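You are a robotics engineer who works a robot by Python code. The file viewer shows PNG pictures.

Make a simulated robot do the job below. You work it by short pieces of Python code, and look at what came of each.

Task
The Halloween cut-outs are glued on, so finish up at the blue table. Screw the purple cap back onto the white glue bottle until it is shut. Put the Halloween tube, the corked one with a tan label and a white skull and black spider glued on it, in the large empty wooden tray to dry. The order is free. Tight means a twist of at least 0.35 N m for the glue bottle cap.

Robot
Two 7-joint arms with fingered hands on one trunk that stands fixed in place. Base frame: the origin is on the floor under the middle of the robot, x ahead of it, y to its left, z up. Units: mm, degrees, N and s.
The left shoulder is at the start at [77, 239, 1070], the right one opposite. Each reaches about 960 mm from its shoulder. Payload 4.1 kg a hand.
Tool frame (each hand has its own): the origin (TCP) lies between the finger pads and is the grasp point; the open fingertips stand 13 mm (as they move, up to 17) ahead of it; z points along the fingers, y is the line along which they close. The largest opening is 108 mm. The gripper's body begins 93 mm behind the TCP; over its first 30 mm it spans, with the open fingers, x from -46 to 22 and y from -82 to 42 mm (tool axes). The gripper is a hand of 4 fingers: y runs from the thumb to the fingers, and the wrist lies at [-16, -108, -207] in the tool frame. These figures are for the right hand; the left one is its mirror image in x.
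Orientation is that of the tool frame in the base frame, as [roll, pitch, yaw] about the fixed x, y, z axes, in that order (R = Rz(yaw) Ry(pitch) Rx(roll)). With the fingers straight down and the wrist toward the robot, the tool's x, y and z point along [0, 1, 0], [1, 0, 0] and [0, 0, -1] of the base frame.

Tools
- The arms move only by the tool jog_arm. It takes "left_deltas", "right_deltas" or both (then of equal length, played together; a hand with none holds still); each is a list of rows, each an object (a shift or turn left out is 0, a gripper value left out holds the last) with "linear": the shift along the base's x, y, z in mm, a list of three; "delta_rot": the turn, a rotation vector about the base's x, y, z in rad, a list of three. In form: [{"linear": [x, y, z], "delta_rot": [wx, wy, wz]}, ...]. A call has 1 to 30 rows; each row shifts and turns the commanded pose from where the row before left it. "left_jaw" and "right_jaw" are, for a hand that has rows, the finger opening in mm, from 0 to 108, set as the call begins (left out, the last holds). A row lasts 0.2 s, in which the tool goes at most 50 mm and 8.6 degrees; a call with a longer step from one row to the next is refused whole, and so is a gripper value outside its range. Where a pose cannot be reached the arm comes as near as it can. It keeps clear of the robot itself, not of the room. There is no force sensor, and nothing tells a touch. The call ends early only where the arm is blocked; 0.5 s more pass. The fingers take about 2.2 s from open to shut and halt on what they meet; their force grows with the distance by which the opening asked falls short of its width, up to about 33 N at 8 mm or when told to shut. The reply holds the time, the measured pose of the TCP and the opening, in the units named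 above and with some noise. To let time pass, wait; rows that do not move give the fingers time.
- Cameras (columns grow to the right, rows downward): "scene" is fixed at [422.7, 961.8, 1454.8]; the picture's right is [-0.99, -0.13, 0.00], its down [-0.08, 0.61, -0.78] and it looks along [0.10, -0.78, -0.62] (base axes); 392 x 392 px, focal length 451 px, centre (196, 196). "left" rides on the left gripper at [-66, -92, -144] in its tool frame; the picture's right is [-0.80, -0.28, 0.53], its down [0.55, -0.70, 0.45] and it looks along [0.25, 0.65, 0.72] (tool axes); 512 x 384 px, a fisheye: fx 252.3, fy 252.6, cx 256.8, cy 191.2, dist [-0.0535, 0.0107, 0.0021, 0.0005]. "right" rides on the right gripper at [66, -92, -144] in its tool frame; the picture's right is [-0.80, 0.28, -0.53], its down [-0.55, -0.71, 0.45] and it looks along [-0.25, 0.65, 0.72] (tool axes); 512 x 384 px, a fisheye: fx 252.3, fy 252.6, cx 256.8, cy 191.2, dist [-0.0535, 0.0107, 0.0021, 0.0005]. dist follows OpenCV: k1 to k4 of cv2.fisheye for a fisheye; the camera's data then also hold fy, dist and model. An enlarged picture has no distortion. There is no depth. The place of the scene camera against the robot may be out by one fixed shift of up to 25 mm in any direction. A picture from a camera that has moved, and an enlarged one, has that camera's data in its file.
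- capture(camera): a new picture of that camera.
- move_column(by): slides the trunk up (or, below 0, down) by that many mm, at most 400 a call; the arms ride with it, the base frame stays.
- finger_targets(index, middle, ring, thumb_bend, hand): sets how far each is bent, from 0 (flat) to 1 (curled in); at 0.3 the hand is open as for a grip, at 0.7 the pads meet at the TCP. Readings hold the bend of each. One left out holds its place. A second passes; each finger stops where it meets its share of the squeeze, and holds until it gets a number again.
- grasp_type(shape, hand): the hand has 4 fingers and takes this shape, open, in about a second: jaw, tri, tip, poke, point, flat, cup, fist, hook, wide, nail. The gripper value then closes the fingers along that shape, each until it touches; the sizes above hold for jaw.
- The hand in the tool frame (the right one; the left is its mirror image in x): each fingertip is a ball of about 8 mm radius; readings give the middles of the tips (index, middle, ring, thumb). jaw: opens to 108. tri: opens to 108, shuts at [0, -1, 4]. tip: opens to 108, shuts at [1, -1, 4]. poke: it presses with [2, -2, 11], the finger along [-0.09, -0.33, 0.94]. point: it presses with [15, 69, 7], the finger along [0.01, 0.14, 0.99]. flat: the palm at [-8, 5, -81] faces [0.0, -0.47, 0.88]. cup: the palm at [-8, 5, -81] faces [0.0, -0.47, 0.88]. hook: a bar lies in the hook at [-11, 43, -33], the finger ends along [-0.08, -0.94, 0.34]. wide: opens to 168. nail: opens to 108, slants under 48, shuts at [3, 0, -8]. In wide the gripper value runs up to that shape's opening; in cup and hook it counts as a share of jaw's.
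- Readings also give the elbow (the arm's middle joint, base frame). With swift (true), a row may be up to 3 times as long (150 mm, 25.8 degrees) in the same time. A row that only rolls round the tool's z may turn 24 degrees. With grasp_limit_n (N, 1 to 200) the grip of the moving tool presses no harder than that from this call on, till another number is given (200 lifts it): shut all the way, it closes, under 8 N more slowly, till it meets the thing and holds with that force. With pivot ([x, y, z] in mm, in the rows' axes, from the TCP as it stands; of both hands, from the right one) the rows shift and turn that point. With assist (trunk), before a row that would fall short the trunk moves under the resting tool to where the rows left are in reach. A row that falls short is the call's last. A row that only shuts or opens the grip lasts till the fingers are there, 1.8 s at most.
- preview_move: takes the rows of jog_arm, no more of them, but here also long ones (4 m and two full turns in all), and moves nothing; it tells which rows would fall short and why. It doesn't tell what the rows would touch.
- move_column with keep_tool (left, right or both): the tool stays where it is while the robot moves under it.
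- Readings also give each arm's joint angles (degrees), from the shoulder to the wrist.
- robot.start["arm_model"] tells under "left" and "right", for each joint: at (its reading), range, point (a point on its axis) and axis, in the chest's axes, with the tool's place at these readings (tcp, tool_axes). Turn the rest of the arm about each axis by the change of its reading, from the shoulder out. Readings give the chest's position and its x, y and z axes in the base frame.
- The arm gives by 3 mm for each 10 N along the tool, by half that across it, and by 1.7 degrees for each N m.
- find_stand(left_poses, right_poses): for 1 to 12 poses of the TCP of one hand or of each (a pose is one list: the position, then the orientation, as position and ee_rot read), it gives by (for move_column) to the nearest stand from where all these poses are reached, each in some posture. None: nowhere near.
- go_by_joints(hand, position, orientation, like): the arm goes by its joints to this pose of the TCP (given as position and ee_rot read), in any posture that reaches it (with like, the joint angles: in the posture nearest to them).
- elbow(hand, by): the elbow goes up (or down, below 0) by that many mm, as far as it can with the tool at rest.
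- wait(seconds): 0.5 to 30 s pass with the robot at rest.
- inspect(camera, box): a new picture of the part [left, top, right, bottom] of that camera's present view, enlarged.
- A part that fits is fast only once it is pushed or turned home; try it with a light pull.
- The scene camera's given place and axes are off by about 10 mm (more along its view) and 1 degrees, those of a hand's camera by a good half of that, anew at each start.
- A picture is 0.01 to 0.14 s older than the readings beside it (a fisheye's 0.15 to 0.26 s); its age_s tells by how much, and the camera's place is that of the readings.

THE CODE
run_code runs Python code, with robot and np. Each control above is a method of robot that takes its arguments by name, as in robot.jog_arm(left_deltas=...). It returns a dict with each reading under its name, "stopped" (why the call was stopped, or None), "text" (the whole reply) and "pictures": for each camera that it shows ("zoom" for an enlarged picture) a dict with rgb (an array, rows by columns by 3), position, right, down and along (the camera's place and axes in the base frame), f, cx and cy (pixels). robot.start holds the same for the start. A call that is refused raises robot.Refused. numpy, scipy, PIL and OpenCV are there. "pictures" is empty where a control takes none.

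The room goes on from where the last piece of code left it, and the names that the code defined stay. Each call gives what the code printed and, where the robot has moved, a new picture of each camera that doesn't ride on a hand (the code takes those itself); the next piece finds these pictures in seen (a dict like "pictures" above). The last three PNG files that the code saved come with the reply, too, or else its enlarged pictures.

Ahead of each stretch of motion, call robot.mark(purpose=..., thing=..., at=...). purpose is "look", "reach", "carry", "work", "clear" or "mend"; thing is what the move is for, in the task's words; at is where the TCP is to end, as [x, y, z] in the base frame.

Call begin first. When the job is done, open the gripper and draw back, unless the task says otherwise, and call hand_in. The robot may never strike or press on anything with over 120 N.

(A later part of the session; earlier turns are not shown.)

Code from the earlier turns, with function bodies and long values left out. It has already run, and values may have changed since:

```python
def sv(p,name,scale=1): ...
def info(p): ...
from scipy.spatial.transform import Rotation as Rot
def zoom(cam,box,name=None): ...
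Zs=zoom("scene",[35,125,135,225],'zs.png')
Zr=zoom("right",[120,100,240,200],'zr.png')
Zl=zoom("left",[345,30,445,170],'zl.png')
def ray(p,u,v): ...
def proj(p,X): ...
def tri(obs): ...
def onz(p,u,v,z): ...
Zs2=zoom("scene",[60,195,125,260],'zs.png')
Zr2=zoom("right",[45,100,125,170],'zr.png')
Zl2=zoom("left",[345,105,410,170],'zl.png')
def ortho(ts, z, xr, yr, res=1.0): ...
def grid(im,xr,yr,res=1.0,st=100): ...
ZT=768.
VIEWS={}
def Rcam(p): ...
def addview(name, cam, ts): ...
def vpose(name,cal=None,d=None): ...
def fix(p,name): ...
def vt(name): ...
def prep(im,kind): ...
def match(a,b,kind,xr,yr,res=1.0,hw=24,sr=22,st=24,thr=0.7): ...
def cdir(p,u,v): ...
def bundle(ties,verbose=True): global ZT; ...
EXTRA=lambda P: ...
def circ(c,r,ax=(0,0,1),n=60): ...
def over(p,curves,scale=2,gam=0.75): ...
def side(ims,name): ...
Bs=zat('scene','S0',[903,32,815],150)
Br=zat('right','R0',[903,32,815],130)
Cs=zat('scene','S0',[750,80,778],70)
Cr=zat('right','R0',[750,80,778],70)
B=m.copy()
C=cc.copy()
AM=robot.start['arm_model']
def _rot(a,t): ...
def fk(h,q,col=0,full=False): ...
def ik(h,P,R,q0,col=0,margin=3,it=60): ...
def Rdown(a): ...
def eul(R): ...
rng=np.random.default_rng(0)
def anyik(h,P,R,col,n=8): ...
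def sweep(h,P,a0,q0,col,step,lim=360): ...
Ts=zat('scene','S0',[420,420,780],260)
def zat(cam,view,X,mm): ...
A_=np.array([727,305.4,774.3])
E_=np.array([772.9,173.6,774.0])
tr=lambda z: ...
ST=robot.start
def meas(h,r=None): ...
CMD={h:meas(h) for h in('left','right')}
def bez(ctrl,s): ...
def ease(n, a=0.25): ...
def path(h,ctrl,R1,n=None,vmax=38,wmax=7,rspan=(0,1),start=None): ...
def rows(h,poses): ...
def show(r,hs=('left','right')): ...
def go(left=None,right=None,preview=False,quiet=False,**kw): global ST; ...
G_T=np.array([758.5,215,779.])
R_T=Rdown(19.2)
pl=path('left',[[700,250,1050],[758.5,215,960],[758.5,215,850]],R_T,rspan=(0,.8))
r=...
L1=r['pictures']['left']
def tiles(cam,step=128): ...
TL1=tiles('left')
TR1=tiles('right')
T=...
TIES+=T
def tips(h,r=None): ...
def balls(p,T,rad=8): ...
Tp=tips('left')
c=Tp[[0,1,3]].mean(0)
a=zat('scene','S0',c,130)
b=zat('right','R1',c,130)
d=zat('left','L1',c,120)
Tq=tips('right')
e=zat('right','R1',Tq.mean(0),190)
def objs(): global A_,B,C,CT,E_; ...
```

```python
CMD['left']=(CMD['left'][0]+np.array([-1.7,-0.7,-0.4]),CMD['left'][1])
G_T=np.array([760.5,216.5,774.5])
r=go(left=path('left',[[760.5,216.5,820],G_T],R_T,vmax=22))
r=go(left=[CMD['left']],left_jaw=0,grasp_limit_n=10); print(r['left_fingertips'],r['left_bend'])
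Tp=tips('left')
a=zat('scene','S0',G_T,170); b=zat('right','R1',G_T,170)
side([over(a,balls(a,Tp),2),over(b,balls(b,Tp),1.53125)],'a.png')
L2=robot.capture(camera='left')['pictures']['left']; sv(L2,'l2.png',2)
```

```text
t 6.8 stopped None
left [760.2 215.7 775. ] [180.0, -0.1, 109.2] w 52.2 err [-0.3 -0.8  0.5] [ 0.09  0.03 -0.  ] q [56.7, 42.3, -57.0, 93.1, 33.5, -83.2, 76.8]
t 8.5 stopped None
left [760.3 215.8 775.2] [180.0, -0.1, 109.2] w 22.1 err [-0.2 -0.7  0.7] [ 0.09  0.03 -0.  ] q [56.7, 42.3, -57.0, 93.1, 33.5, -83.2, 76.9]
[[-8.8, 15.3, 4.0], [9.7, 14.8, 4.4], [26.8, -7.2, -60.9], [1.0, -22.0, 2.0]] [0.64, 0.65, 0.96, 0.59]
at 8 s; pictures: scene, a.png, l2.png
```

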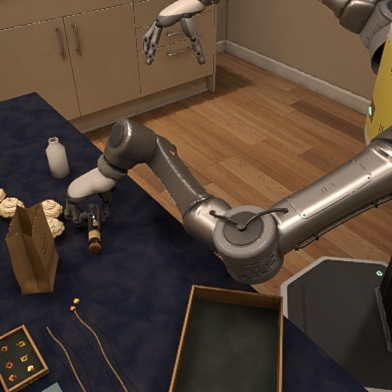

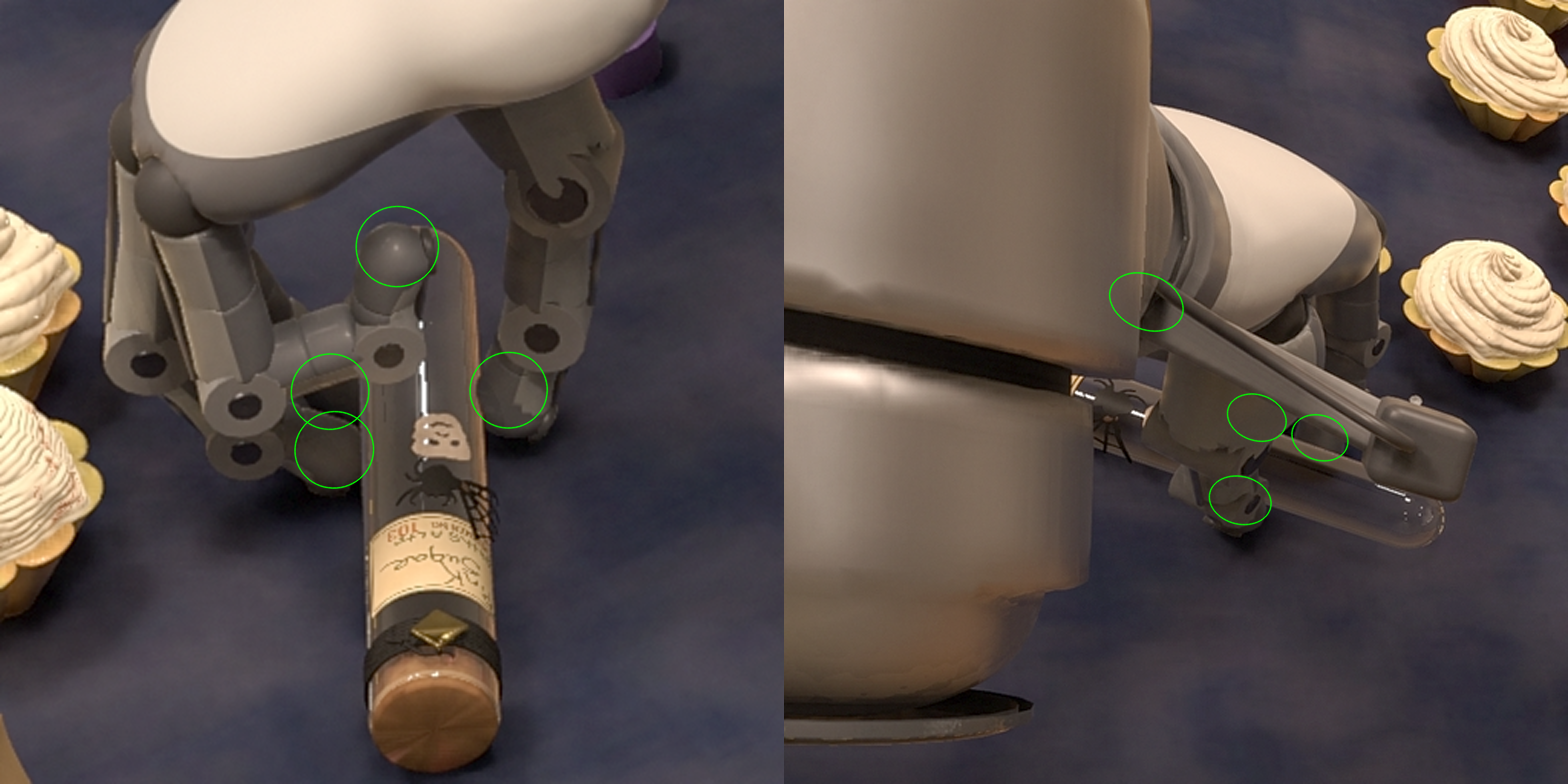

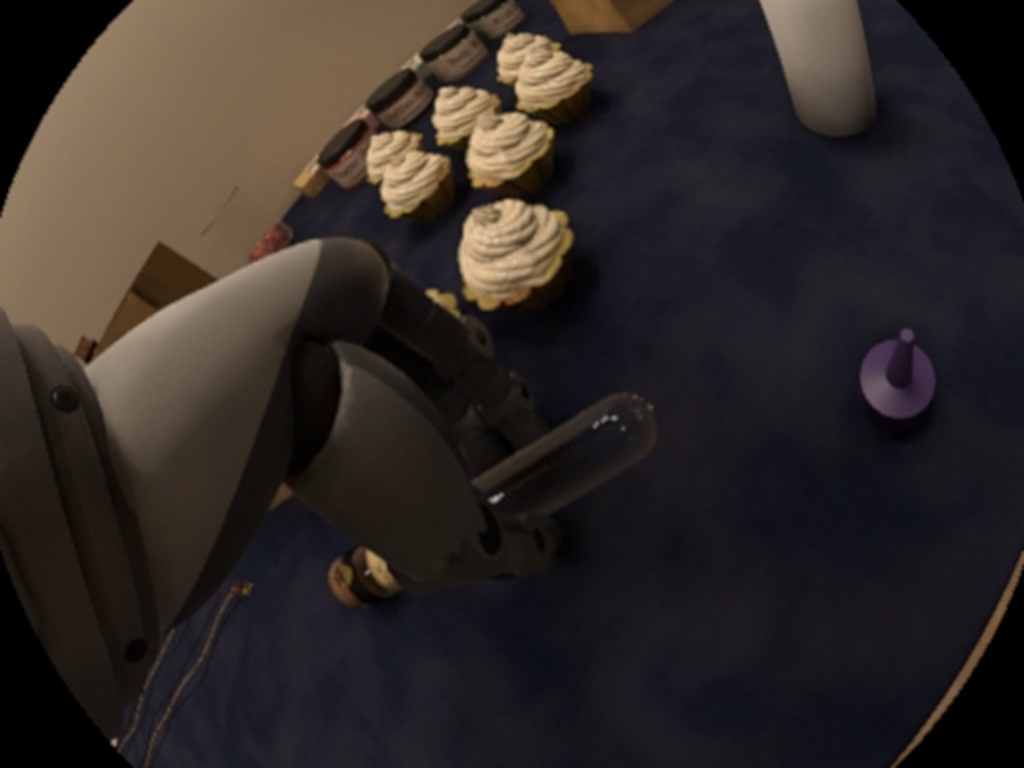

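```python
TL2=tiles('left'); addview('L2','left',TL2)
T=[]
for a,b in (('L2','S0'),('L2','R0'),('L2','L1')):
    T+=match(a,b,'table',(450,1100),(-150,500),1.0,sr=8)
TIES+=T; bundle(TIES); objs()
TRAY=np.array([422.,500,779.5]); R_TR=Rdown(-2)
robot.mark(purpose='carry',thing='Halloween tube',at=TRAY.tolist())
r=go(left=path('left',[G_T+[0,0,25],G_T+[-8,0,45]],R_T,vmax=16)); print(r['left_fingertips'])
Tp=tips('left')
a=zat('scene','S0',CMD['left'][0],200)
L3=robot.capture(camera='left')['pictures']['left']
side([over(a,[],2),over(L3,[],2)],'a.png')
```

```text
L2 [0. 0. 0.]
L2 S0 table 112 [-1.6   0.71  0.  ] [0.42 0.63 0.  ]
L2 R0 table 106 [-1.5   0.54  0.  ] [0.35 0.65 0.  ]
L2 L1 table 131 [-1.55  0.69  0.  ] [0.36 0.55 0.  ]
scene [ 1.55 -7.9  -0.67 -0.14  0.09  0.26] sd [1.71 1.77 2.17 0.01 0.09 0.08]
left [-1.71  1.06  1.29 -0.07 -0.25  0.2 ] sd [1.43 1.99 2.09 0.08 0.07 0.1 ]
right [-4.650e+00 -2.220e+00  1.363e+01 -1.000e-02  7.100e-01 -3.300e-01] sd [2.29 1.5  2.42 0.09 0.08 0.1 ]
ZT 758.7 1.1
{('S0', 'L0', 'table'): np.float64(0.16), ('S0', 'R0', 'table'): np.float64(0.16), ('S0', 'R0', 'floor'): np.float64(0.27), ('L0', 'R0', 'table'): np.float64(0.25), ('L0', 'R0', 'floor'): np.float64(0.33), ('L1', 'S0', 'table'): np.float64(0.19), ('L1', 'R0', 'table'): np.float64(0.2), ('L1', 'L0', 'table'): np.float64(0.23), ('R1', 'S0', 'table'): np.float64(0.19), ('L1', 'R0', 'floor'): np.float64(0.34), ('L2', 'S0', 'table'): np.float64(0.21), ('L2', 'R0', 'table'): np.float64(0.21), ('L2', 'L1', 'table'): np.float64(0.19)}
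L0 [-0.16 -0.45 -0.29  0.06 -0.04 -0.04]
R0 [-0.33  0.33 -0.01  0.01 -0.   -0.01]
L1 [ 0.35 -0.05  0.67 -0.    0.04  0.03]
R1 [ 0.27 -0.36  0.1  -0.01  0.03 -0.01]
L2 [-0.21  0.51 -0.37 -0.06 -0.01  0.02]
mouth [907.8  30.7 863.4] captip [757.7  79.7 796.1] captop [757.5  79.9 771.2] cork [729.9 307.8 772.4] end [775.9 176.5 772.8] ZT 758.7
t 9.8 stopped None
left [752.1 215.9 820.2] [179.9, 0.0, 109.2] w 18.5 err [-0.4 -0.6  0.7] [ 0.03 -0.09 -0.  ] q [58.8, 44.0, -54.4, 97.1, 36.2, -88.1, 76.3]
[[-9.5, 14.7, 4.2], [8.7, 15.5, 3.6], [27.2, -4.7, -70.2], [1.4, -21.5, 2.6]]
at 10 s; pictures: scene, a.png
```

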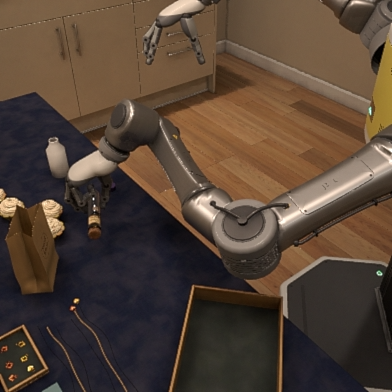

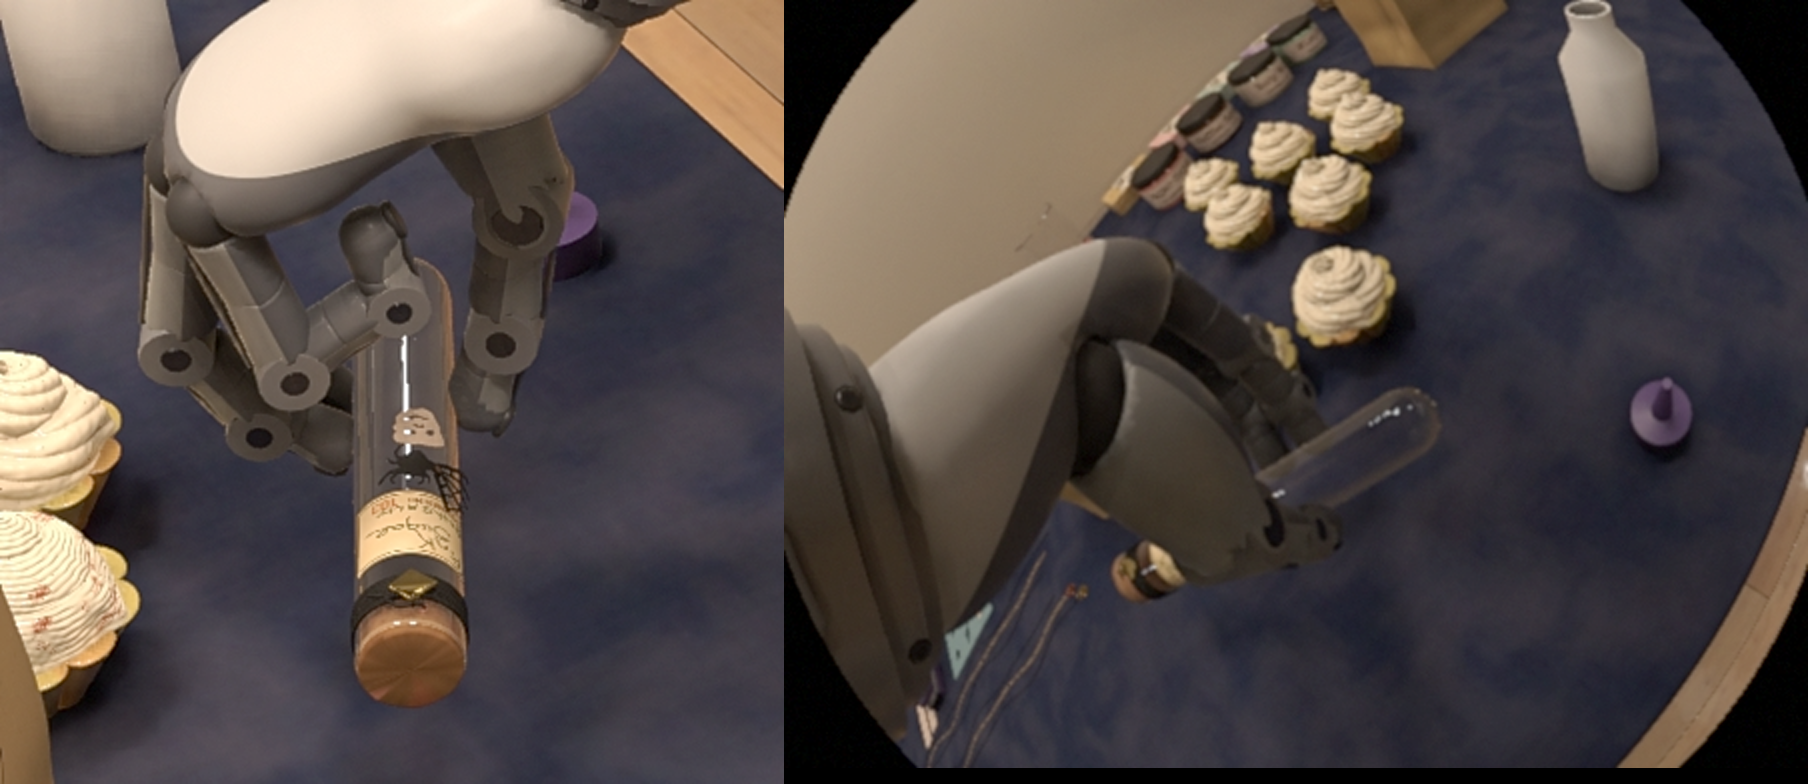

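```python
pl=path('left',[[660,270,890],[422,500,930],[422,500,850],[422,500,788]],R_TR,vmax=36,rspan=(0.1,0.75))
print(len(pl)); print(np.array([p for p,_ in pl]).round())
pv=go(left=pl,preview=True)
if 'every row is in reach' in pv['text']:
    r=go(left=pl); print(r['left_fingertips'])
    a=zat('scene','S0',CMD['left'][0],260)
    L4=robot.capture(camera='left')['pictures']['left']
    side([over(a,[],2),over(L4,[],2)],'a.png')
```

```text
19
[[750. 218. 822.]
 [742. 223. 827.]
 [728. 233. 835.]
 [709. 247. 845.]
 [684. 266. 856.]
 [657. 288. 865.]
 [631. 310. 873.]
 [605. 333. 879.]
 [578. 356. 883.]
 [552. 379. 886.]
 [526. 403. 886.]
 [500. 427. 884.]
 [475. 450. 878.]
 [450. 473. 866.]
 [432. 491. 845.]
 [424. 498. 821.]
 [422. 500. 803.]
 [422. 500. 792.]
 [422. 500. 788.]]
every row is in reach
left fingertips at the last pose, as now bent (base frame): [[435.0, 489.0, 785.0], [437.0, 507.0, 785.0], [418.0, 526.0, 860.0], [401.0, 501.0, 786.0]]
t 14.1 stopped None
left [421.3 500.8 788.3] [179.9, -0.2, 87.9] w 18.7 err [-0.7  0.8  0.3] [ 0.2  -0.11 -0.1 ] q [31.0, 117.8, -79.7, 131.0, 6.8, -15.9, 94.8]
[[-9.1, 14.9, 3.7], [10.2, 14.3, 3.5], [27.2, -4.7, -70.2], [1.4, -21.5, 2.6]]
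at 14 s; pictures: scene, a.png
```

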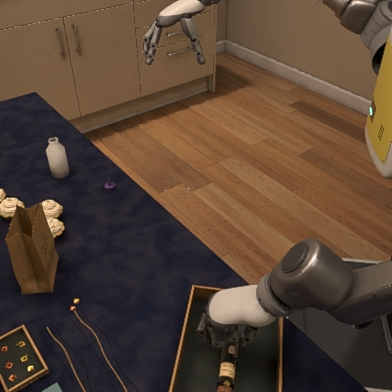

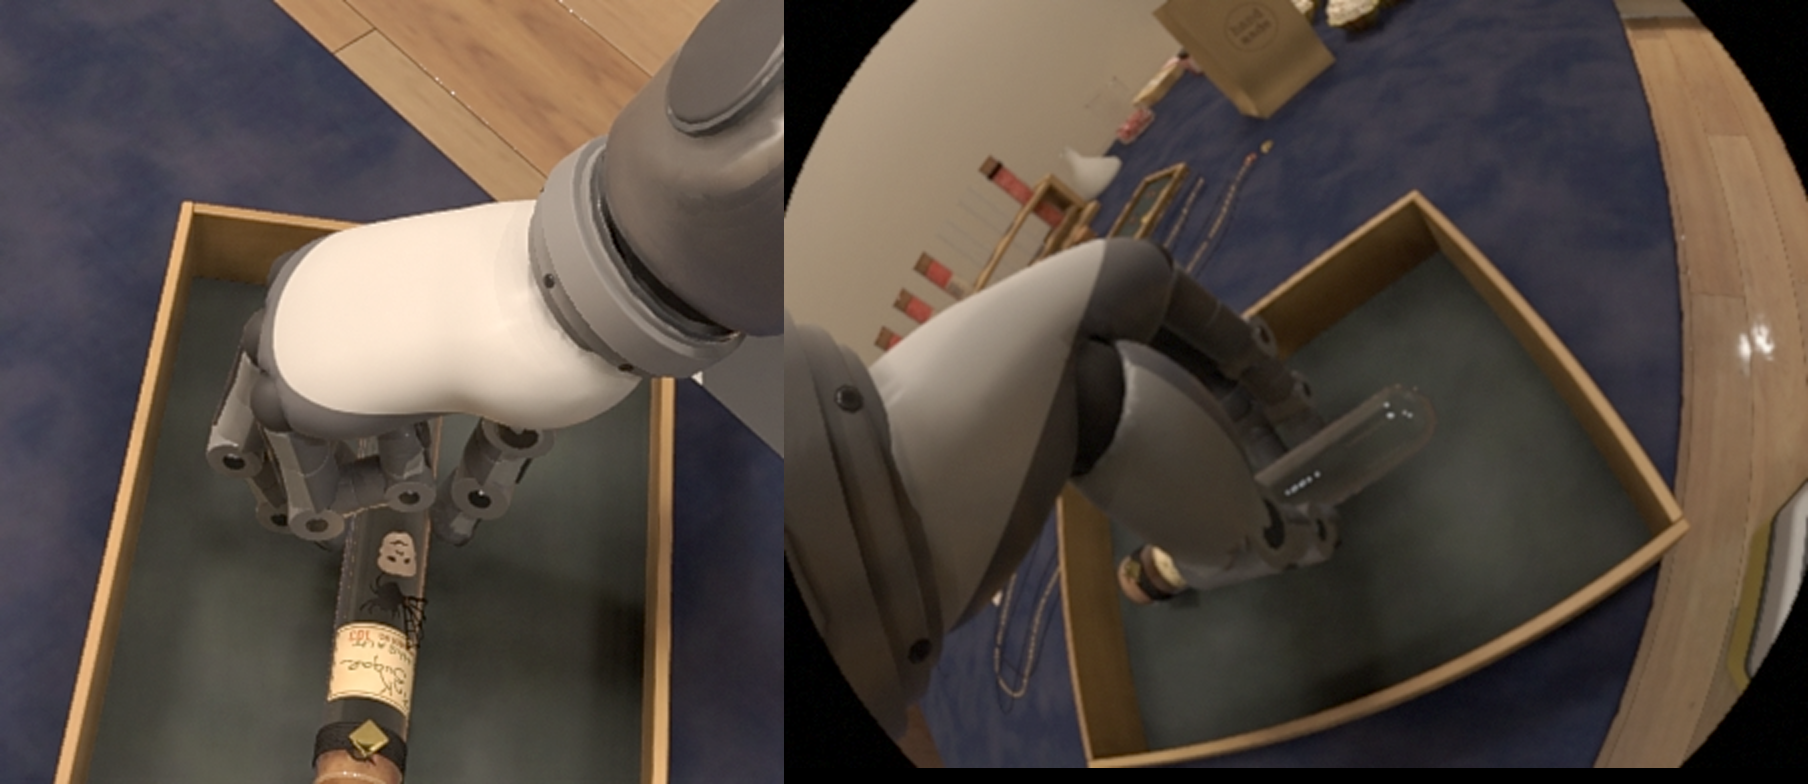

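```python
TL4=tiles('left'); addview('L4','left',TL4)
T=[]
for a,b in (('L4','S0'),('L4','L0')):
    T+=match(a,b,'table',(300,900),(50,800),1.0,sr=10)
T+=match('L4','L0','floor',(0,1200),(-700,500),2.0,sr=12,thr=0.6)
TIES+=T; bundle(TIES); objs()
a=zat('left','L4',[497,403,780],90); b=fix(Ts,'S0')
print(tri([(fix(L4,'L4'),(1415-784)/2,190/2),(b,161/2,275/2)]))
cr=[np.array([[497,403.5,z] for z in (ZT,ZT+40)])]+[np.array([497,403.5,ZT+k]) for k in(0,4,8)]
side([over(a,[],1.53125),over(b,[],2)],'a.png'); Tc=a
```

```text
L4 [0. 0. 0.]
L4 S0 table 129 [ 0.2  -1.61  0.  ] [0.6  0.49 0.  ]
L4 L0 table 135 [ 0.19 -1.64  0.  ] [0.74 0.39 0.  ]
L4 L0 floor 85 [-1.41 -2.13  0.  ] [3.24 3.46 0.  ]
scene [ 0.48 -7.23 -2.29 -0.14  0.12  0.28] sd [1.49 1.71 1.94 0.01 0.09 0.07]
left [-2.92  0.98  1.9  -0.03 -0.21  0.24] sd [1.29 1.98 2.   0.07 0.06 0.09]
right [-5.48 -3.22 13.21 -0.02  0.73 -0.29] sd [2.24 1.41 2.34 0.08 0.08 0.1 ]
ZT 758.9 1.0
{('S0', 'L0', 'table'): np.float64(0.17), ('S0', 'R0', 'table'): np.float64(0.16), ('S0', 'R0', 'floor'): np.float64(0.27), ('L0', 'R0', 'table'): np.float64(0.24), ('L0', 'R0', 'floor'): np.float64(0.33), ('L1', 'S0', 'table'): np.float64(0.19), ('L1', 'R0', 'table'): np.float64(0.2), ('L1', 'L0', 'table'): np.float64(0.23), ('R1', 'S0', 'table'): np.float64(0.19), ('L1', 'R0', 'floor'): np.float64(0.35), ('L2', 'S0', 'table'): np.float64(0.21), ('L2', 'R0', 'table'): np.float64(0.21), ('L2', 'L1', 'table'): np.float64(0.19), ('L4', 'S0', 'table'): np.float64(0.25), ('L4', 'L0', 'table'): np.float64(0.33), ('L4', 'L0', 'floor'): np.float64(0.78)}
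L0 [-0.46  0.06 -0.46  0.05 -0.06 -0.06]
R0 [-0.36  0.33 -0.01  0.01  0.   -0.  ]
L1 [ 0.36 -0.02  0.65 -0.01  0.02  0.02]
R1 [ 0.29 -0.37  0.1  -0.01  0.03 -0.01]
L2 [-0.19  0.53 -0.37 -0.07 -0.03  0.  ]
L4 [ 0.25 -0.55  0.18  0.02  0.07  0.05]
mouth [908.2  31.8 863.6] captip [758.1  80.9 796.2] captop [757.9  81.2 771.4] cork [730.4 309.1 772.5] end [776.4 177.7 773. ] ZT 758.9
(array([502.9, 401.1, 798.7]), [0.0, 0.0])
at 14 s; pictures: a.png
```

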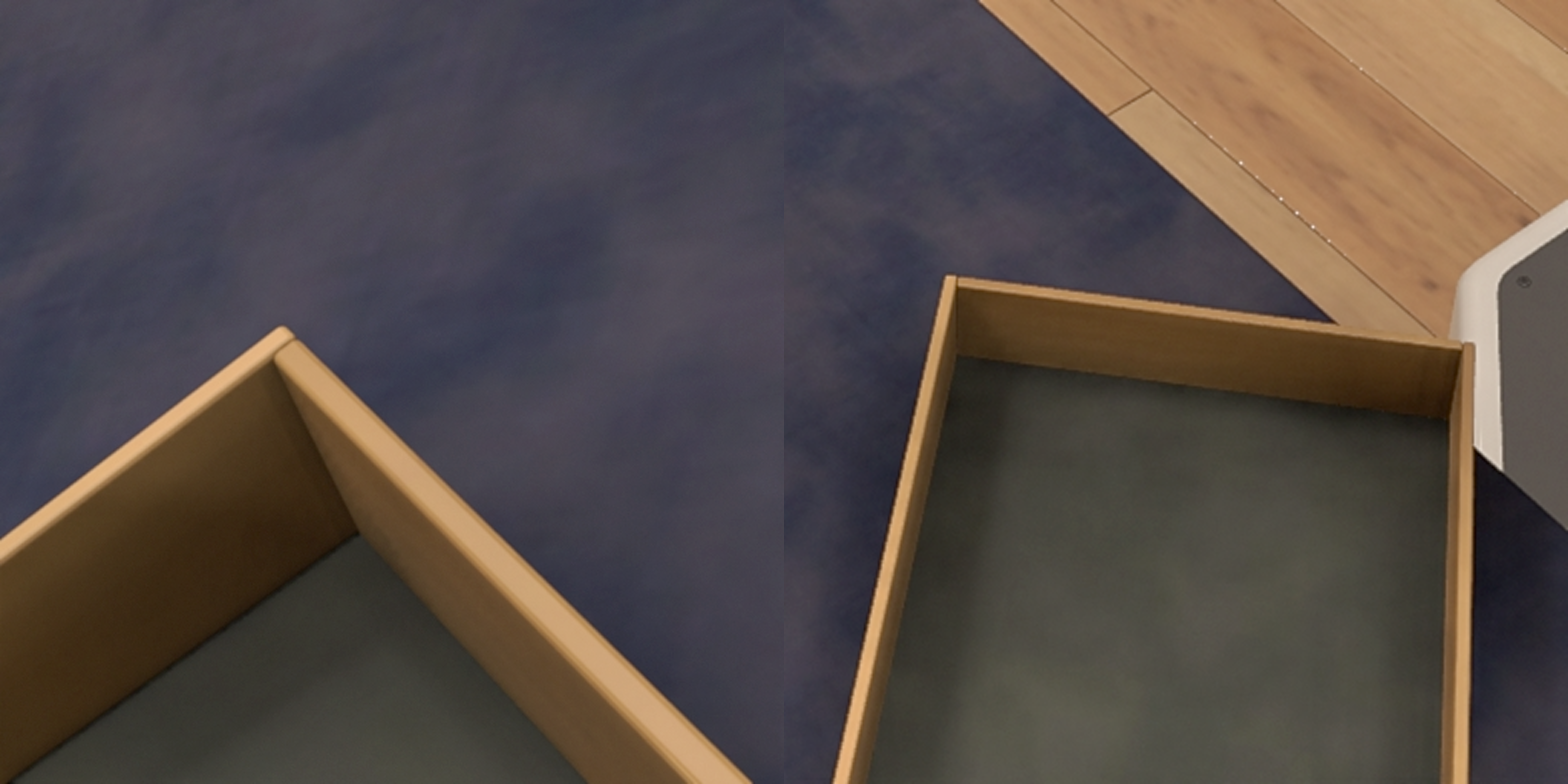

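```python
fl,e=tri([(Tc,359/1.53125,532/1.53125),(fix(Ts,'S0'),(957-784)/2,355/2)]); print('floor',fl,e)
zt=775+(fl[2]-ZT)-1.3; print(zt)
assert 775<zt<784
r=go(left=path('left',[[422,500,zt]],R_TR,n=3))
robot.mark(purpose='clear',thing='Halloween tube',at=[440,470,880])
r=go(left=[CMD['left']],left_jaw=48)
a=zat('scene','S0',CMD['left'][0],260)
L5=robot.capture(camera='left')['pictures']['left']
side([over(a,[],2),over(L5,[],2)],'a.png')
def Rside(phi,p):
    phi,p=np.radians([phi,p]); z=np.array([np.cos(p)*np.cos(phi),np.cos(p)*np.sin(phi),-np.sin(p)]); x=np.array([np.sin(p)*np.cos(phi),np.sin(p)*np.sin(phi),np.cos(p)])
    return np.stack([x,np.cross(z,x),z],1)
def track(h,poses,q0,col=0):
    q=np.array(q0,float); out=[]
    for P,R in poses:
        q,e=ik(h,P,R,q,col); out.append((q.copy(),e))
    return out
for phi in(40,50,60,70):
    R=Rside(phi,15); G=np.array([908,32,810.])
    pr=path('right',[G-100*R[:,2]+[0,0,40],G],R,n=20); o=track('right',pr,ST['right_joint angles'])
    o2=track('right',path('right',[[660,190,810]],R,n=10,start=pr[-1]),o[-1][0])
    print(phi,o[-1][0].round(),round(max(e for _,e in o),1),o2[-1][0].round(),round(max(e for _,e in o2),1),fk('right',o2[-1][0],0,True)[2][[3,5]].round())
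```

```text
floor [498.7 404.8 763.5] [0.0, 0.0]
778.3316359559169
t 15.9 stopped None
left [421.2 500.8 779.9] [179.8, -0.3, 87.9] w 18.7 err [-0.8  0.8  1.6] [ 0.29 -0.21 -0.1 ] q [31.5, 116.6, -81.3, 130.1, 3.7, -16.2, 97.1]
t 17.5 stopped None
left [421.  500.3 779. ] [179.9, -0.2, 87.9] w 46.4 err [-1.   0.3  0.7] [ 0.2  -0.11 -0.1 ] q [31.5, 116.5, -81.3, 130.2, 3.8, -16.3, 97.1]
40 [  93.    9. -123.   47. -161.   43.   28.] 0.3 [ 105.   -3. -116.   82. -151.   83.   35.] 0.1 [[ 432.  -56. 1119.]
 [ 434.  142.  848.]]
50 [  53.  -18.   42.   45. -153.   15. -163.] 12.1 [  14.  -20.   -9.   85. -161.   18. -132.] 57.3 [[176. -98. 726.]
 [472.  43. 799.]]
60 [  62.   18.  -44.   43. -160.   11.  -64.] 0.3 [  16.  -20.   -8.   87. -161.   27. -133.] 30.6 [[187. -98. 730.]
 [481.  37. 822.]]
70 [  55.    7.  -15.   31.  -90.   16. -169.] 10.5 [  18.  -20.   -7.   89. -161.   36. -134.] 7.6 [[201. -97. 735.]
 [491.  31. 845.]]
at 18 s; pictures: scene, a.png
```

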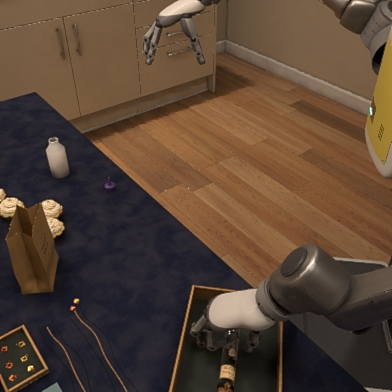

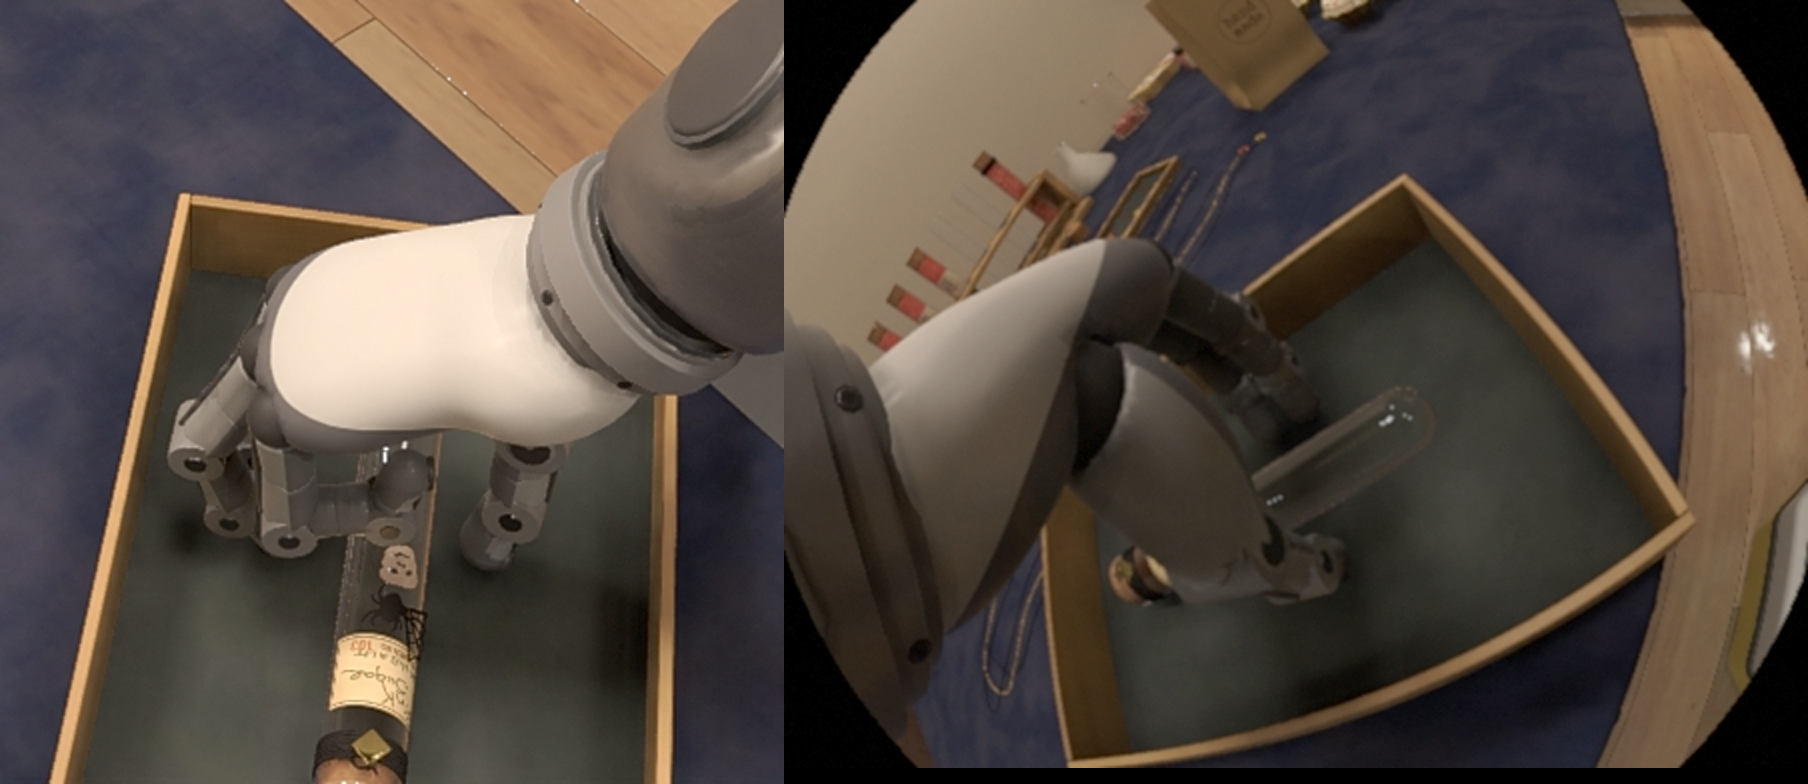

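```python
def allik(h,P,R,col=0,n=30):
    rg=np.array(AM[h]['range']); out=[]
    for i in range(n):
        q,e=ik(h,P,R,rng.uniform(rg[:,0],rg[:,1]),col,it=50)
        if e<1:
            mg=np.minimum(q-rg[:,0],rg[:,1]-q).min(); out.append((mg,q,fk(h,q,col,True)[2][3]))
    return sorted(out,key=lambda x:-x[0])
for P,phi in(([908,32,810.],50),([908,32,810.],60),([660,190,810.],65),([660,190,810.],85)):
    print(P,phi)
    for mg,q,el in allik('right',np.array(P),Rside(phi,15))[:9]: print('  ',round(mg),q.round(),el.round())
for phi in (45,55,65):
    R=Rside(phi,15); G=np.array([908,32,810.])
    pr=path('right',[G-100*R[:,2]+[0,0,40],G],R,rspan=(0,.75)); print(phi,len(pr))
    pr+=path('right',[[660,190,830]],Rside(80,15),start=pr[-1]); go(right=pr[:30],preview=True)
```

```text
[908, 32, 810.0] 50
   24 [ 51.   1. -27.  43. -39. -19. 148.] [ 386. -184.  841.]
   20 [ 50.  -3. -16.  43. -39. -17. 137.] [ 377. -161.  837.]
   17 [  85.   18. -130.   49.  -13.  -36. -125.] [ 471. -230. 1030.]
   17 [  69.   20.  -91.   46.  -24.  -31. -155.] [ 449. -261.  948.]
   15 [ 50.  -8.  -7.  43. -38. -16. 125.] [ 371. -139.  837.]
   12 [  87.   17. -135.   49.  -11.  -36. -121.] [ 472. -221. 1040.]
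   10 [  66.   19.  -83.   46.  -27.  -30. -162.] [ 442. -260.  929.]
   6 [ 53. -17.  17.  45. -28. -15.  92.] [360. -87. 852.]
   5 [  51.  -14.   33.   46. -159.   15. -148.] [ 364. -117.  839.]
[908, 32, 810.0] 60
   35 [  70.   21.  -89.   37.  -57.  -15. -127.] [ 452. -267.  957.]
   35 [  67.   20.  -80.   37.  -58.  -13. -134.] [ 445. -267.  939.]
   28 [ 52.   5. -32.  44. -14. -11. 129.] [ 396. -206.  851.]
   14 [  52.   -2.    8.   37. -124.   15. -158.] [ 392. -181.  849.]
   12 [  52.   -2.   10.   37. -124.   15. -160.] [ 391. -178.  849.]
   12 [  59.   16.  -58.   37.  -56.   -8. -160.] [ 426. -254.  897.]
   11 [ 53. -12.  12.  50.  12. -23.  58.] [ 374. -115.  852.]
   11 [ 53. -12.  12.  50.  12. -23.  58.] [ 374. -115.  852.]
   10 [  86.   17. -137.   40.  -39.  -26.  -95.] [ 472. -227. 1036.]
[660, 190, 810.0] 65
   25 [ 32.   2. -52.  88. -30. -43. 137.] [ 288. -209.  749.]
   23 [ 38.   8. -60.  88. -30. -47. 149.] [ 324. -239.  774.]
   20 [ 27.  -3. -45.  88. -30. -41. 127.] [ 259. -179.  736.]
   15 [ 42.  11. -65.  88. -29. -49. 157.] [ 347. -254.  794.]
   6 [  69.   21.  -98.   90.  -22.  -60. -166.] [ 446. -270.  942.]
   3 [  67.   21.  -95.   90.  -23.  -60. -169.] [ 441. -273.  931.]
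   3 [ 17. -20. -30.  88. -24. -35.  96.] [191. -87. 736.]
   3 [ 17. -20. -30.  88. -24. -35.  96.] [191. -87. 736.]
   3 [ 17. -20. -30.  88. -24. -35.  96.] [191. -87. 736.]
[660, 190, 810.0] 85
   34 [ 37.  11. -53.  89.  -1. -27. 119.] [ 328. -262.  778.]
   17 [  68.   27.  -94.   82.  -41.  -29. -155.] [ 444. -308.  951.]
   12 [ 25. -11. -26.  93.  19. -41.  66.] [ 242. -138.  738.]
   11 [  65.   26.  -90.   82.  -39.  -28. -161.] [ 436. -312.  933.]
   10 [ 24. -13. -24.  93.  19. -42.  63.] [ 237. -127.  739.]
   5 [  62.   26.  -86.   83.  -37.  -26. -167.] [ 427. -313.  915.]
   5 [  24.  -18.   -0.   81. -140.   45. -155.] [ 233. -106.  745.]
   4 [ 102.   13. -143.   82.  -37.  -52. -104.] [ 469. -170. 1130.]
   4 [ 23. -19. -18.  93.  20. -46.  54.] [224. -95. 745.]
45 22
right hand would fall short: row 14, 25, 26, 27, 28, 29, 30 (row 14: joint 5 at its end (1 is at the shoulder); short by 21.0 mm and 6.0 degrees; another posture of the arm reaches the last pose; with assist the robot looks for a place from which the rows are in reach)
right fingertips at the last pose, as now bent (base frame): [[767.0, 145.0, 834.0], [766.0, 140.0, 816.0], [764.0, 132.0, 800.0], [648.0, 175.0, 819.0]]
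55 21
every row is in reach
right fingertips at the last pose, as now bent (base frame): [[740.0, 168.0, 836.0], [740.0, 163.0, 818.0], [738.0, 154.0, 802.0], [620.0, 188.0, 821.0]]
65 20
every row is in reach
right fingertips at the last pose, as now bent (base frame): [[725.0, 180.0, 838.0], [725.0, 175.0, 820.0], [723.0, 166.0, 803.0], [603.0, 196.0, 823.0]]
at 18 s; pictures: scene
```

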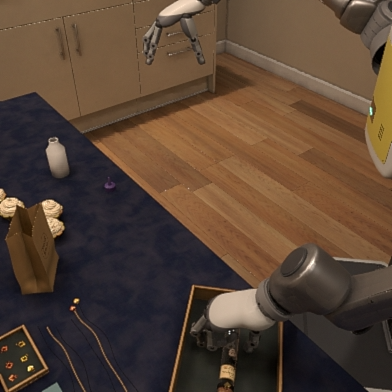

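```python
R_C=Rdown(10)
G_C=np.array([C[0],C[1],ZT+13.5])+2.0*R_C[:,1]
pl=path('left',[[422,500,900],[450,470,930],[G_C[0],G_C[1],930],[G_C[0],G_C[1],822]],R_C,vmax=40,rspan=(0.15,0.8))
print(len(pl)); print(np.array([p for p,_ in pl]).round())
pv=go(left=pl,preview=True)
if 'every row is in reach' in pv['text']:
    robot.mark(purpose='reach',thing='purple cap',at=G_C.tolist())
    r=go(left=pl); print(r['left_fingertips'],r['chest position'])
    TL6=tiles('left'); addview('L6','left',TL6)
    T=[]
    for a,b in (('L6','S0'),('L6','R0'),('L6','L1')):
        T+=match(a,b,'table',(450,1150),(-250,500),1.0,sr=8)
    T+=match('L6','R0','floor',(200,1400),(-900,400),2.0,sr=10,thr=0.6)
    TIES+=T; bundle(TIES); objs()
    Tp=tips('left')
    a=zat('scene','S0',[G_C[0],G_C[1],800],130); b=zat('left','L6',[G_C[0],G_C[1],795],120)
    cm=[circ(C,13.5),circ([C[0],C[1],ZT],13.5),circ(CT,2)]
    side([over(a,balls(a,Tp)+cm,2),over(b,balls(b,Tp)+cm,1.53125)],'a.png')
```

```text
22
[[422. 500. 782.]
 [422. 500. 792.]
 [423. 499. 810.]
 [427. 494. 834.]
 [438. 481. 860.]
 [458. 456. 881.]
 [481. 428. 893.]
 [505. 398. 901.]
 [529. 369. 905.]
 [554. 339. 907.]
 [578. 309. 908.]
 [602. 279. 907.]
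 [626. 249. 904.]
 [650. 219. 900.]
 [674. 189. 895.]
 [698. 159. 887.]
 [721. 130. 876.]
 [739. 108. 863.]
 [751.  92. 849.]
 [758.  84. 836.]
 [760.  82. 826.]
 [760.  82. 822.]]
every row is in reach
left fingertips at the last pose, as now bent (base frame): [[792.0, 77.0, 818.0], [789.0, 96.0, 818.0], [747.0, 105.0, 883.0], [727.0, 78.0, 820.0]]
t 22.9 stopped None
left [760.   78.9 822.2] [179.9, -0.3, 99.7] w 47.7 err [ 0.1 -2.6  0.2] [ 0.31 -0.05 -0.3 ] q [66.0, 31.6, -59.9, 90.6, 36.0, -87.2, 75.4]
[[-9.3, 31.8, 4.2], [10.8, 32.7, 5.1], [26.6, -8.0, -60.0], [3.1, -32.8, 2.7]] [5.0, -0.4, 1067.6]
L6 [0. 0. 0.]
L6 S0 table 167 [-1.03 -0.32  0.  ] [0.82 0.81 0.  ]
L6 R0 table 133 [-0.74 -0.88  0.  ] [0.8  0.79 0.  ]
L6 L1 table 147 [-0.84 -0.64  0.  ] [0.77 0.83 0.  ]
L6 R0 floor 186 [-2.02 -2.5   0.  ] [2.09 2.21 0.  ]
scene [ 0.92 -9.29 -0.97 -0.14 -0.02  0.19] sd [1.37 1.4  1.51 0.01 0.05 0.04]
left [-1.63 -1.83  1.64 -0.11 -0.27  0.12] sd [1.09 1.49 1.64 0.05 0.05 0.06]
right [-2.48 -3.98 15.12  0.07  0.66 -0.4 ] sd [1.76 1.22 1.73 0.07 0.07 0.08]
ZT 759.3 0.8
{('S0', 'L0', 'table'): np.float64(0.17), ('S0', 'R0', 'table'): np.float64(0.16), ('S0', 'R0', 'floor'): np.float64(0.3), ('L0', 'R0', 'table'): np.float64(0.24), ('L0', 'R0', 'floor'): np.float64(0.32), ('L1', 'S0', 'table'): np.float64(0.19), ('L1', 'R0', 'table'): np.float64(0.19), ('L1', 'L0', 'table'): np.float64(0.23), ('R1', 'S0', 'table'): np.float64(0.19), ('L1', 'R0', 'floor'): np.float64(0.27), ('L2', 'S0', 'table'): np.float64(0.2), ('L2', 'R0', 'table'): np.float64(0.22), ('L2', 'L1', 'table'): np.float64(0.18), ('L4', 'S0', 'table'): np.float64(0.26), ('L4', 'L0', 'table'): np.float64(0.33), ('L4', 'L0', 'floor'): np.float64(0.8), ('L6', 'S0', 'table'): np.float64(0.24), ('L6', 'R0', 'table'):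 np.float64(0.29), ('L6', 'L1', 'table'): np.float64(0.26), ('L6', 'R0', 'floor'): np.float64(0.5)}
L0 [-0.4   0.07 -0.38  0.05 -0.09 -0.05]
R0 [-0.35  0.34  0.02  0.01 -0.   -0.01]
L1 [ 0.4  -0.11  0.96 -0.02 -0.    0.02]
R1 [ 0.31 -0.39  0.08 -0.01  0.03 -0.01]
L2 [-0.14  0.47 -0.02 -0.07 -0.05  0.  ]
L4 [ 0.48 -0.55  0.34  0.01  0.04  0.05]
L6 [-0.37  0.1  -0.89  0.02  0.09 -0.01]
mouth [911.1  30.4 864.1] captip [760.7  79.2 796.7] captop [760.5  79.4 771.8] cork [732.4 307.4 773. ] end [778.8 176.  773.5] ZT 759.3
at 23 s; pictures: scene, a.png
```

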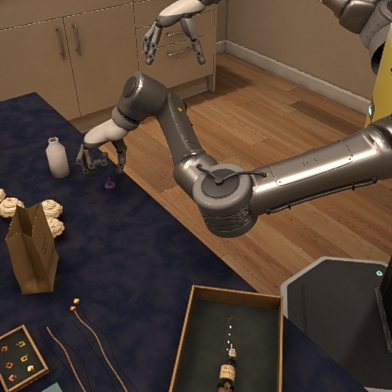

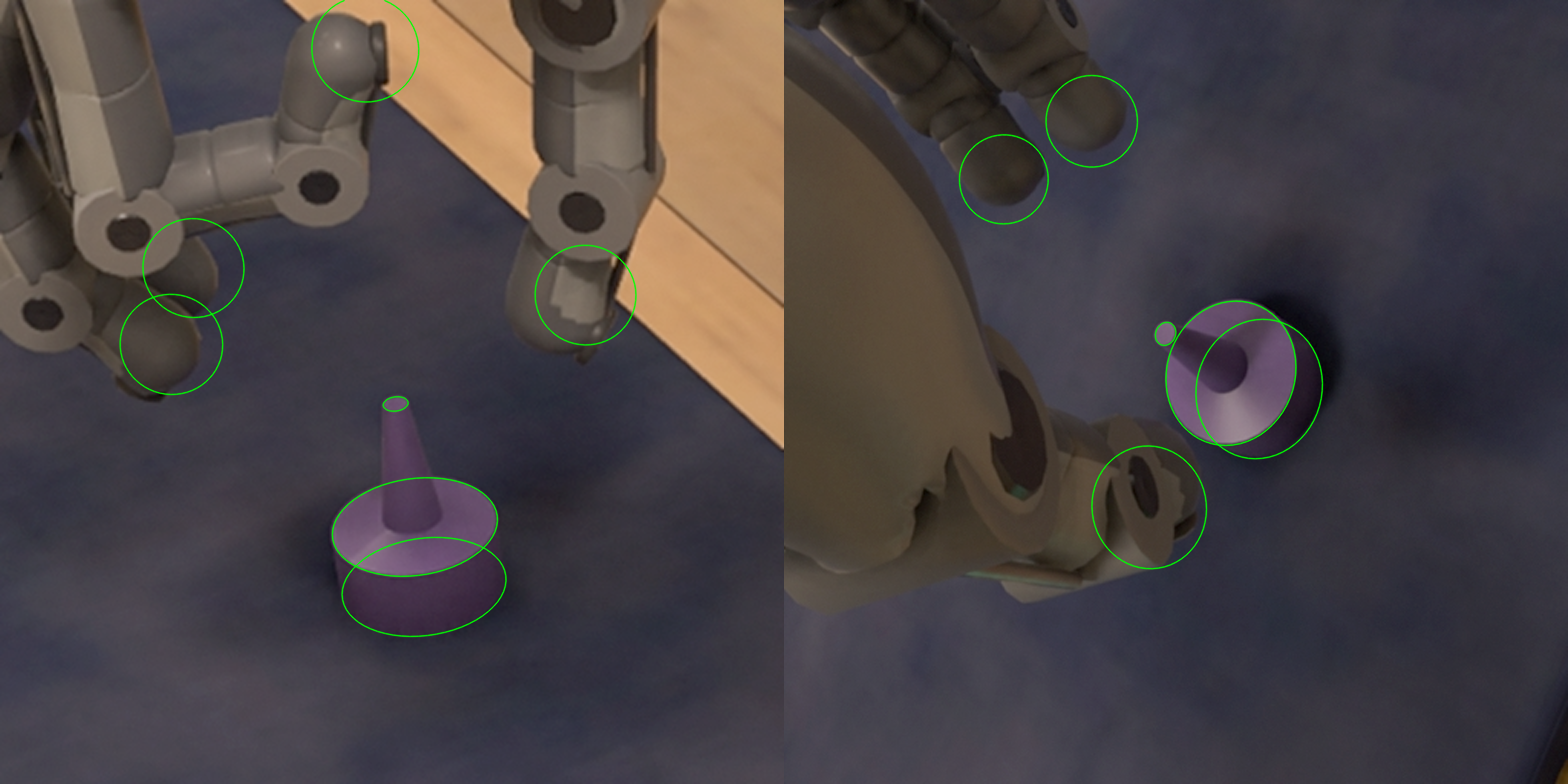

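```python
Pm,Rm=meas('left')
a=zat('scene','S0',Tp[[0,1,3]].mean(0)+[0,0,-5],100); b=zat('left','L6',Tp[[0,1,3]].mean(0),95)
side([over(a,[],2,0.6),over(b,[],1.53125,0.5)],'a.png')
c=zat('right','R1',Tp[[0,1,3]].mean(0)+[0,0,-20],150); side([over(c,balls(c,Tp,6.3),1.53125,0.6)],'b.png')
A6,B6=a,b
```

```text
at 23 s; pictures: a.png, b.png
```

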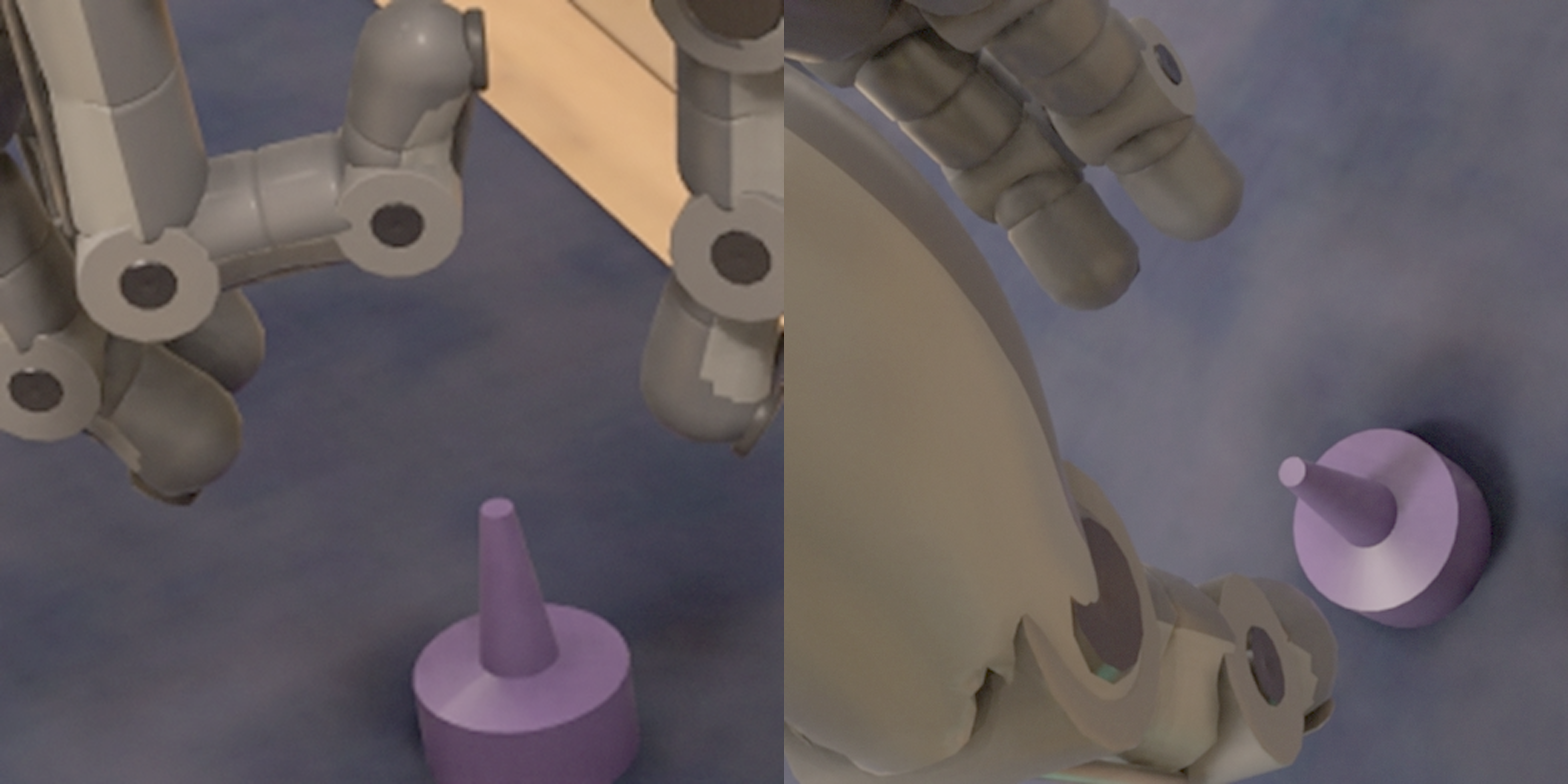

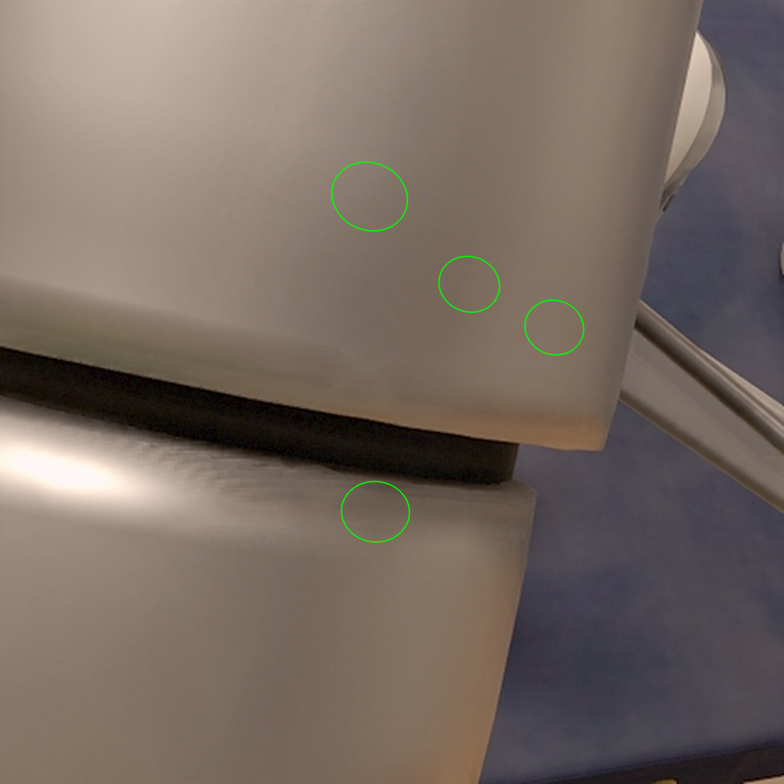

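```python
k=1.53125
ix=tri([(A6,208/2,340/2),(B6,(1195-784)/k,192/k)]); md=tri([(A6,185/2,435/2),(B6,(1091-784)/k,261/k)]); th=tri([(A6,700/2,382/2),(B6,(1270-784)/k,645/k)])
ctip=tri([(A6,496.5/2,508/2),(B6,(1293-784)/k,472/k)])
print(ix,md,th,ctip)
for n,X,t in(('ix',ix,Tp[0]),('md',md,Tp[1]),('th',th,Tp[3])): print(n,(X[0]-t).round(1),'tool',(Rm.T@(X[0]-Pm)).round(1))
print('cap in tool',(Rm.T@(C-Pm)).round(1), VIEWS['L6']['d'], VIEWS['L6']['pos'], Pm+Rm@[-66,-92,-144])
```

```text
(array([795.9,  76.1, 816.9]), [0.1, 0.1]) (array([793.2,  94.9, 816.2]), [0.2, 0.2]) (array([732.9,  77. , 816.9]), [0.1, 0.1]) (array([760.8,  79.2, 796.7]), [0.1, 0.1])
ix [ 3.   1.  -1.1] tool [-8.8 34.9  5.3]
md [ 2.8 -0.2 -1. ] tool [10.1 35.4  6.1]
th [ 5.8  0.6 -2.6] tool [  2.7 -27.    5.3]
cap in tool [ 0.1  0.5 50.4] [-0.36826437  0.09928927 -0.89333787  0.02442612  0.09065131 -0.00863193] [ 6.805e+02 -6.000e-01  9.650e+02] [680.31472697  -2.44125213 965.69166514]
at 23 s; pictures: none, as the robot has not moved
```

```python
tgt=CMD['left'][0]+np.array([-1.65,-1.0,-49.2]); print(tgt)
r=go(left=path('left',[tgt+[0,0,30],tgt],R_C,vmax=16))
a=zat('scene','S0',[C[0],C[1],780],100)
side([over(a,[],2,0.6),over(zoom('left',[200,180,320,300]),[],1.53125,0.5)],'a.png')
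```

```text
[758.21961551  80.54729636 772.8       ]
t 24.5 stopped None
left [757.   80.7 773.3] [179.9, -0.4, 99.7] w 47.7 err [-1.2  0.2  0.5] [ 0.41 -0.03 -0.3 ] q [62.7, 30.5, -62.6, 88.7, 32.5, -83.2, 76.9]
at 25 s; pictures: scene, a.png
```

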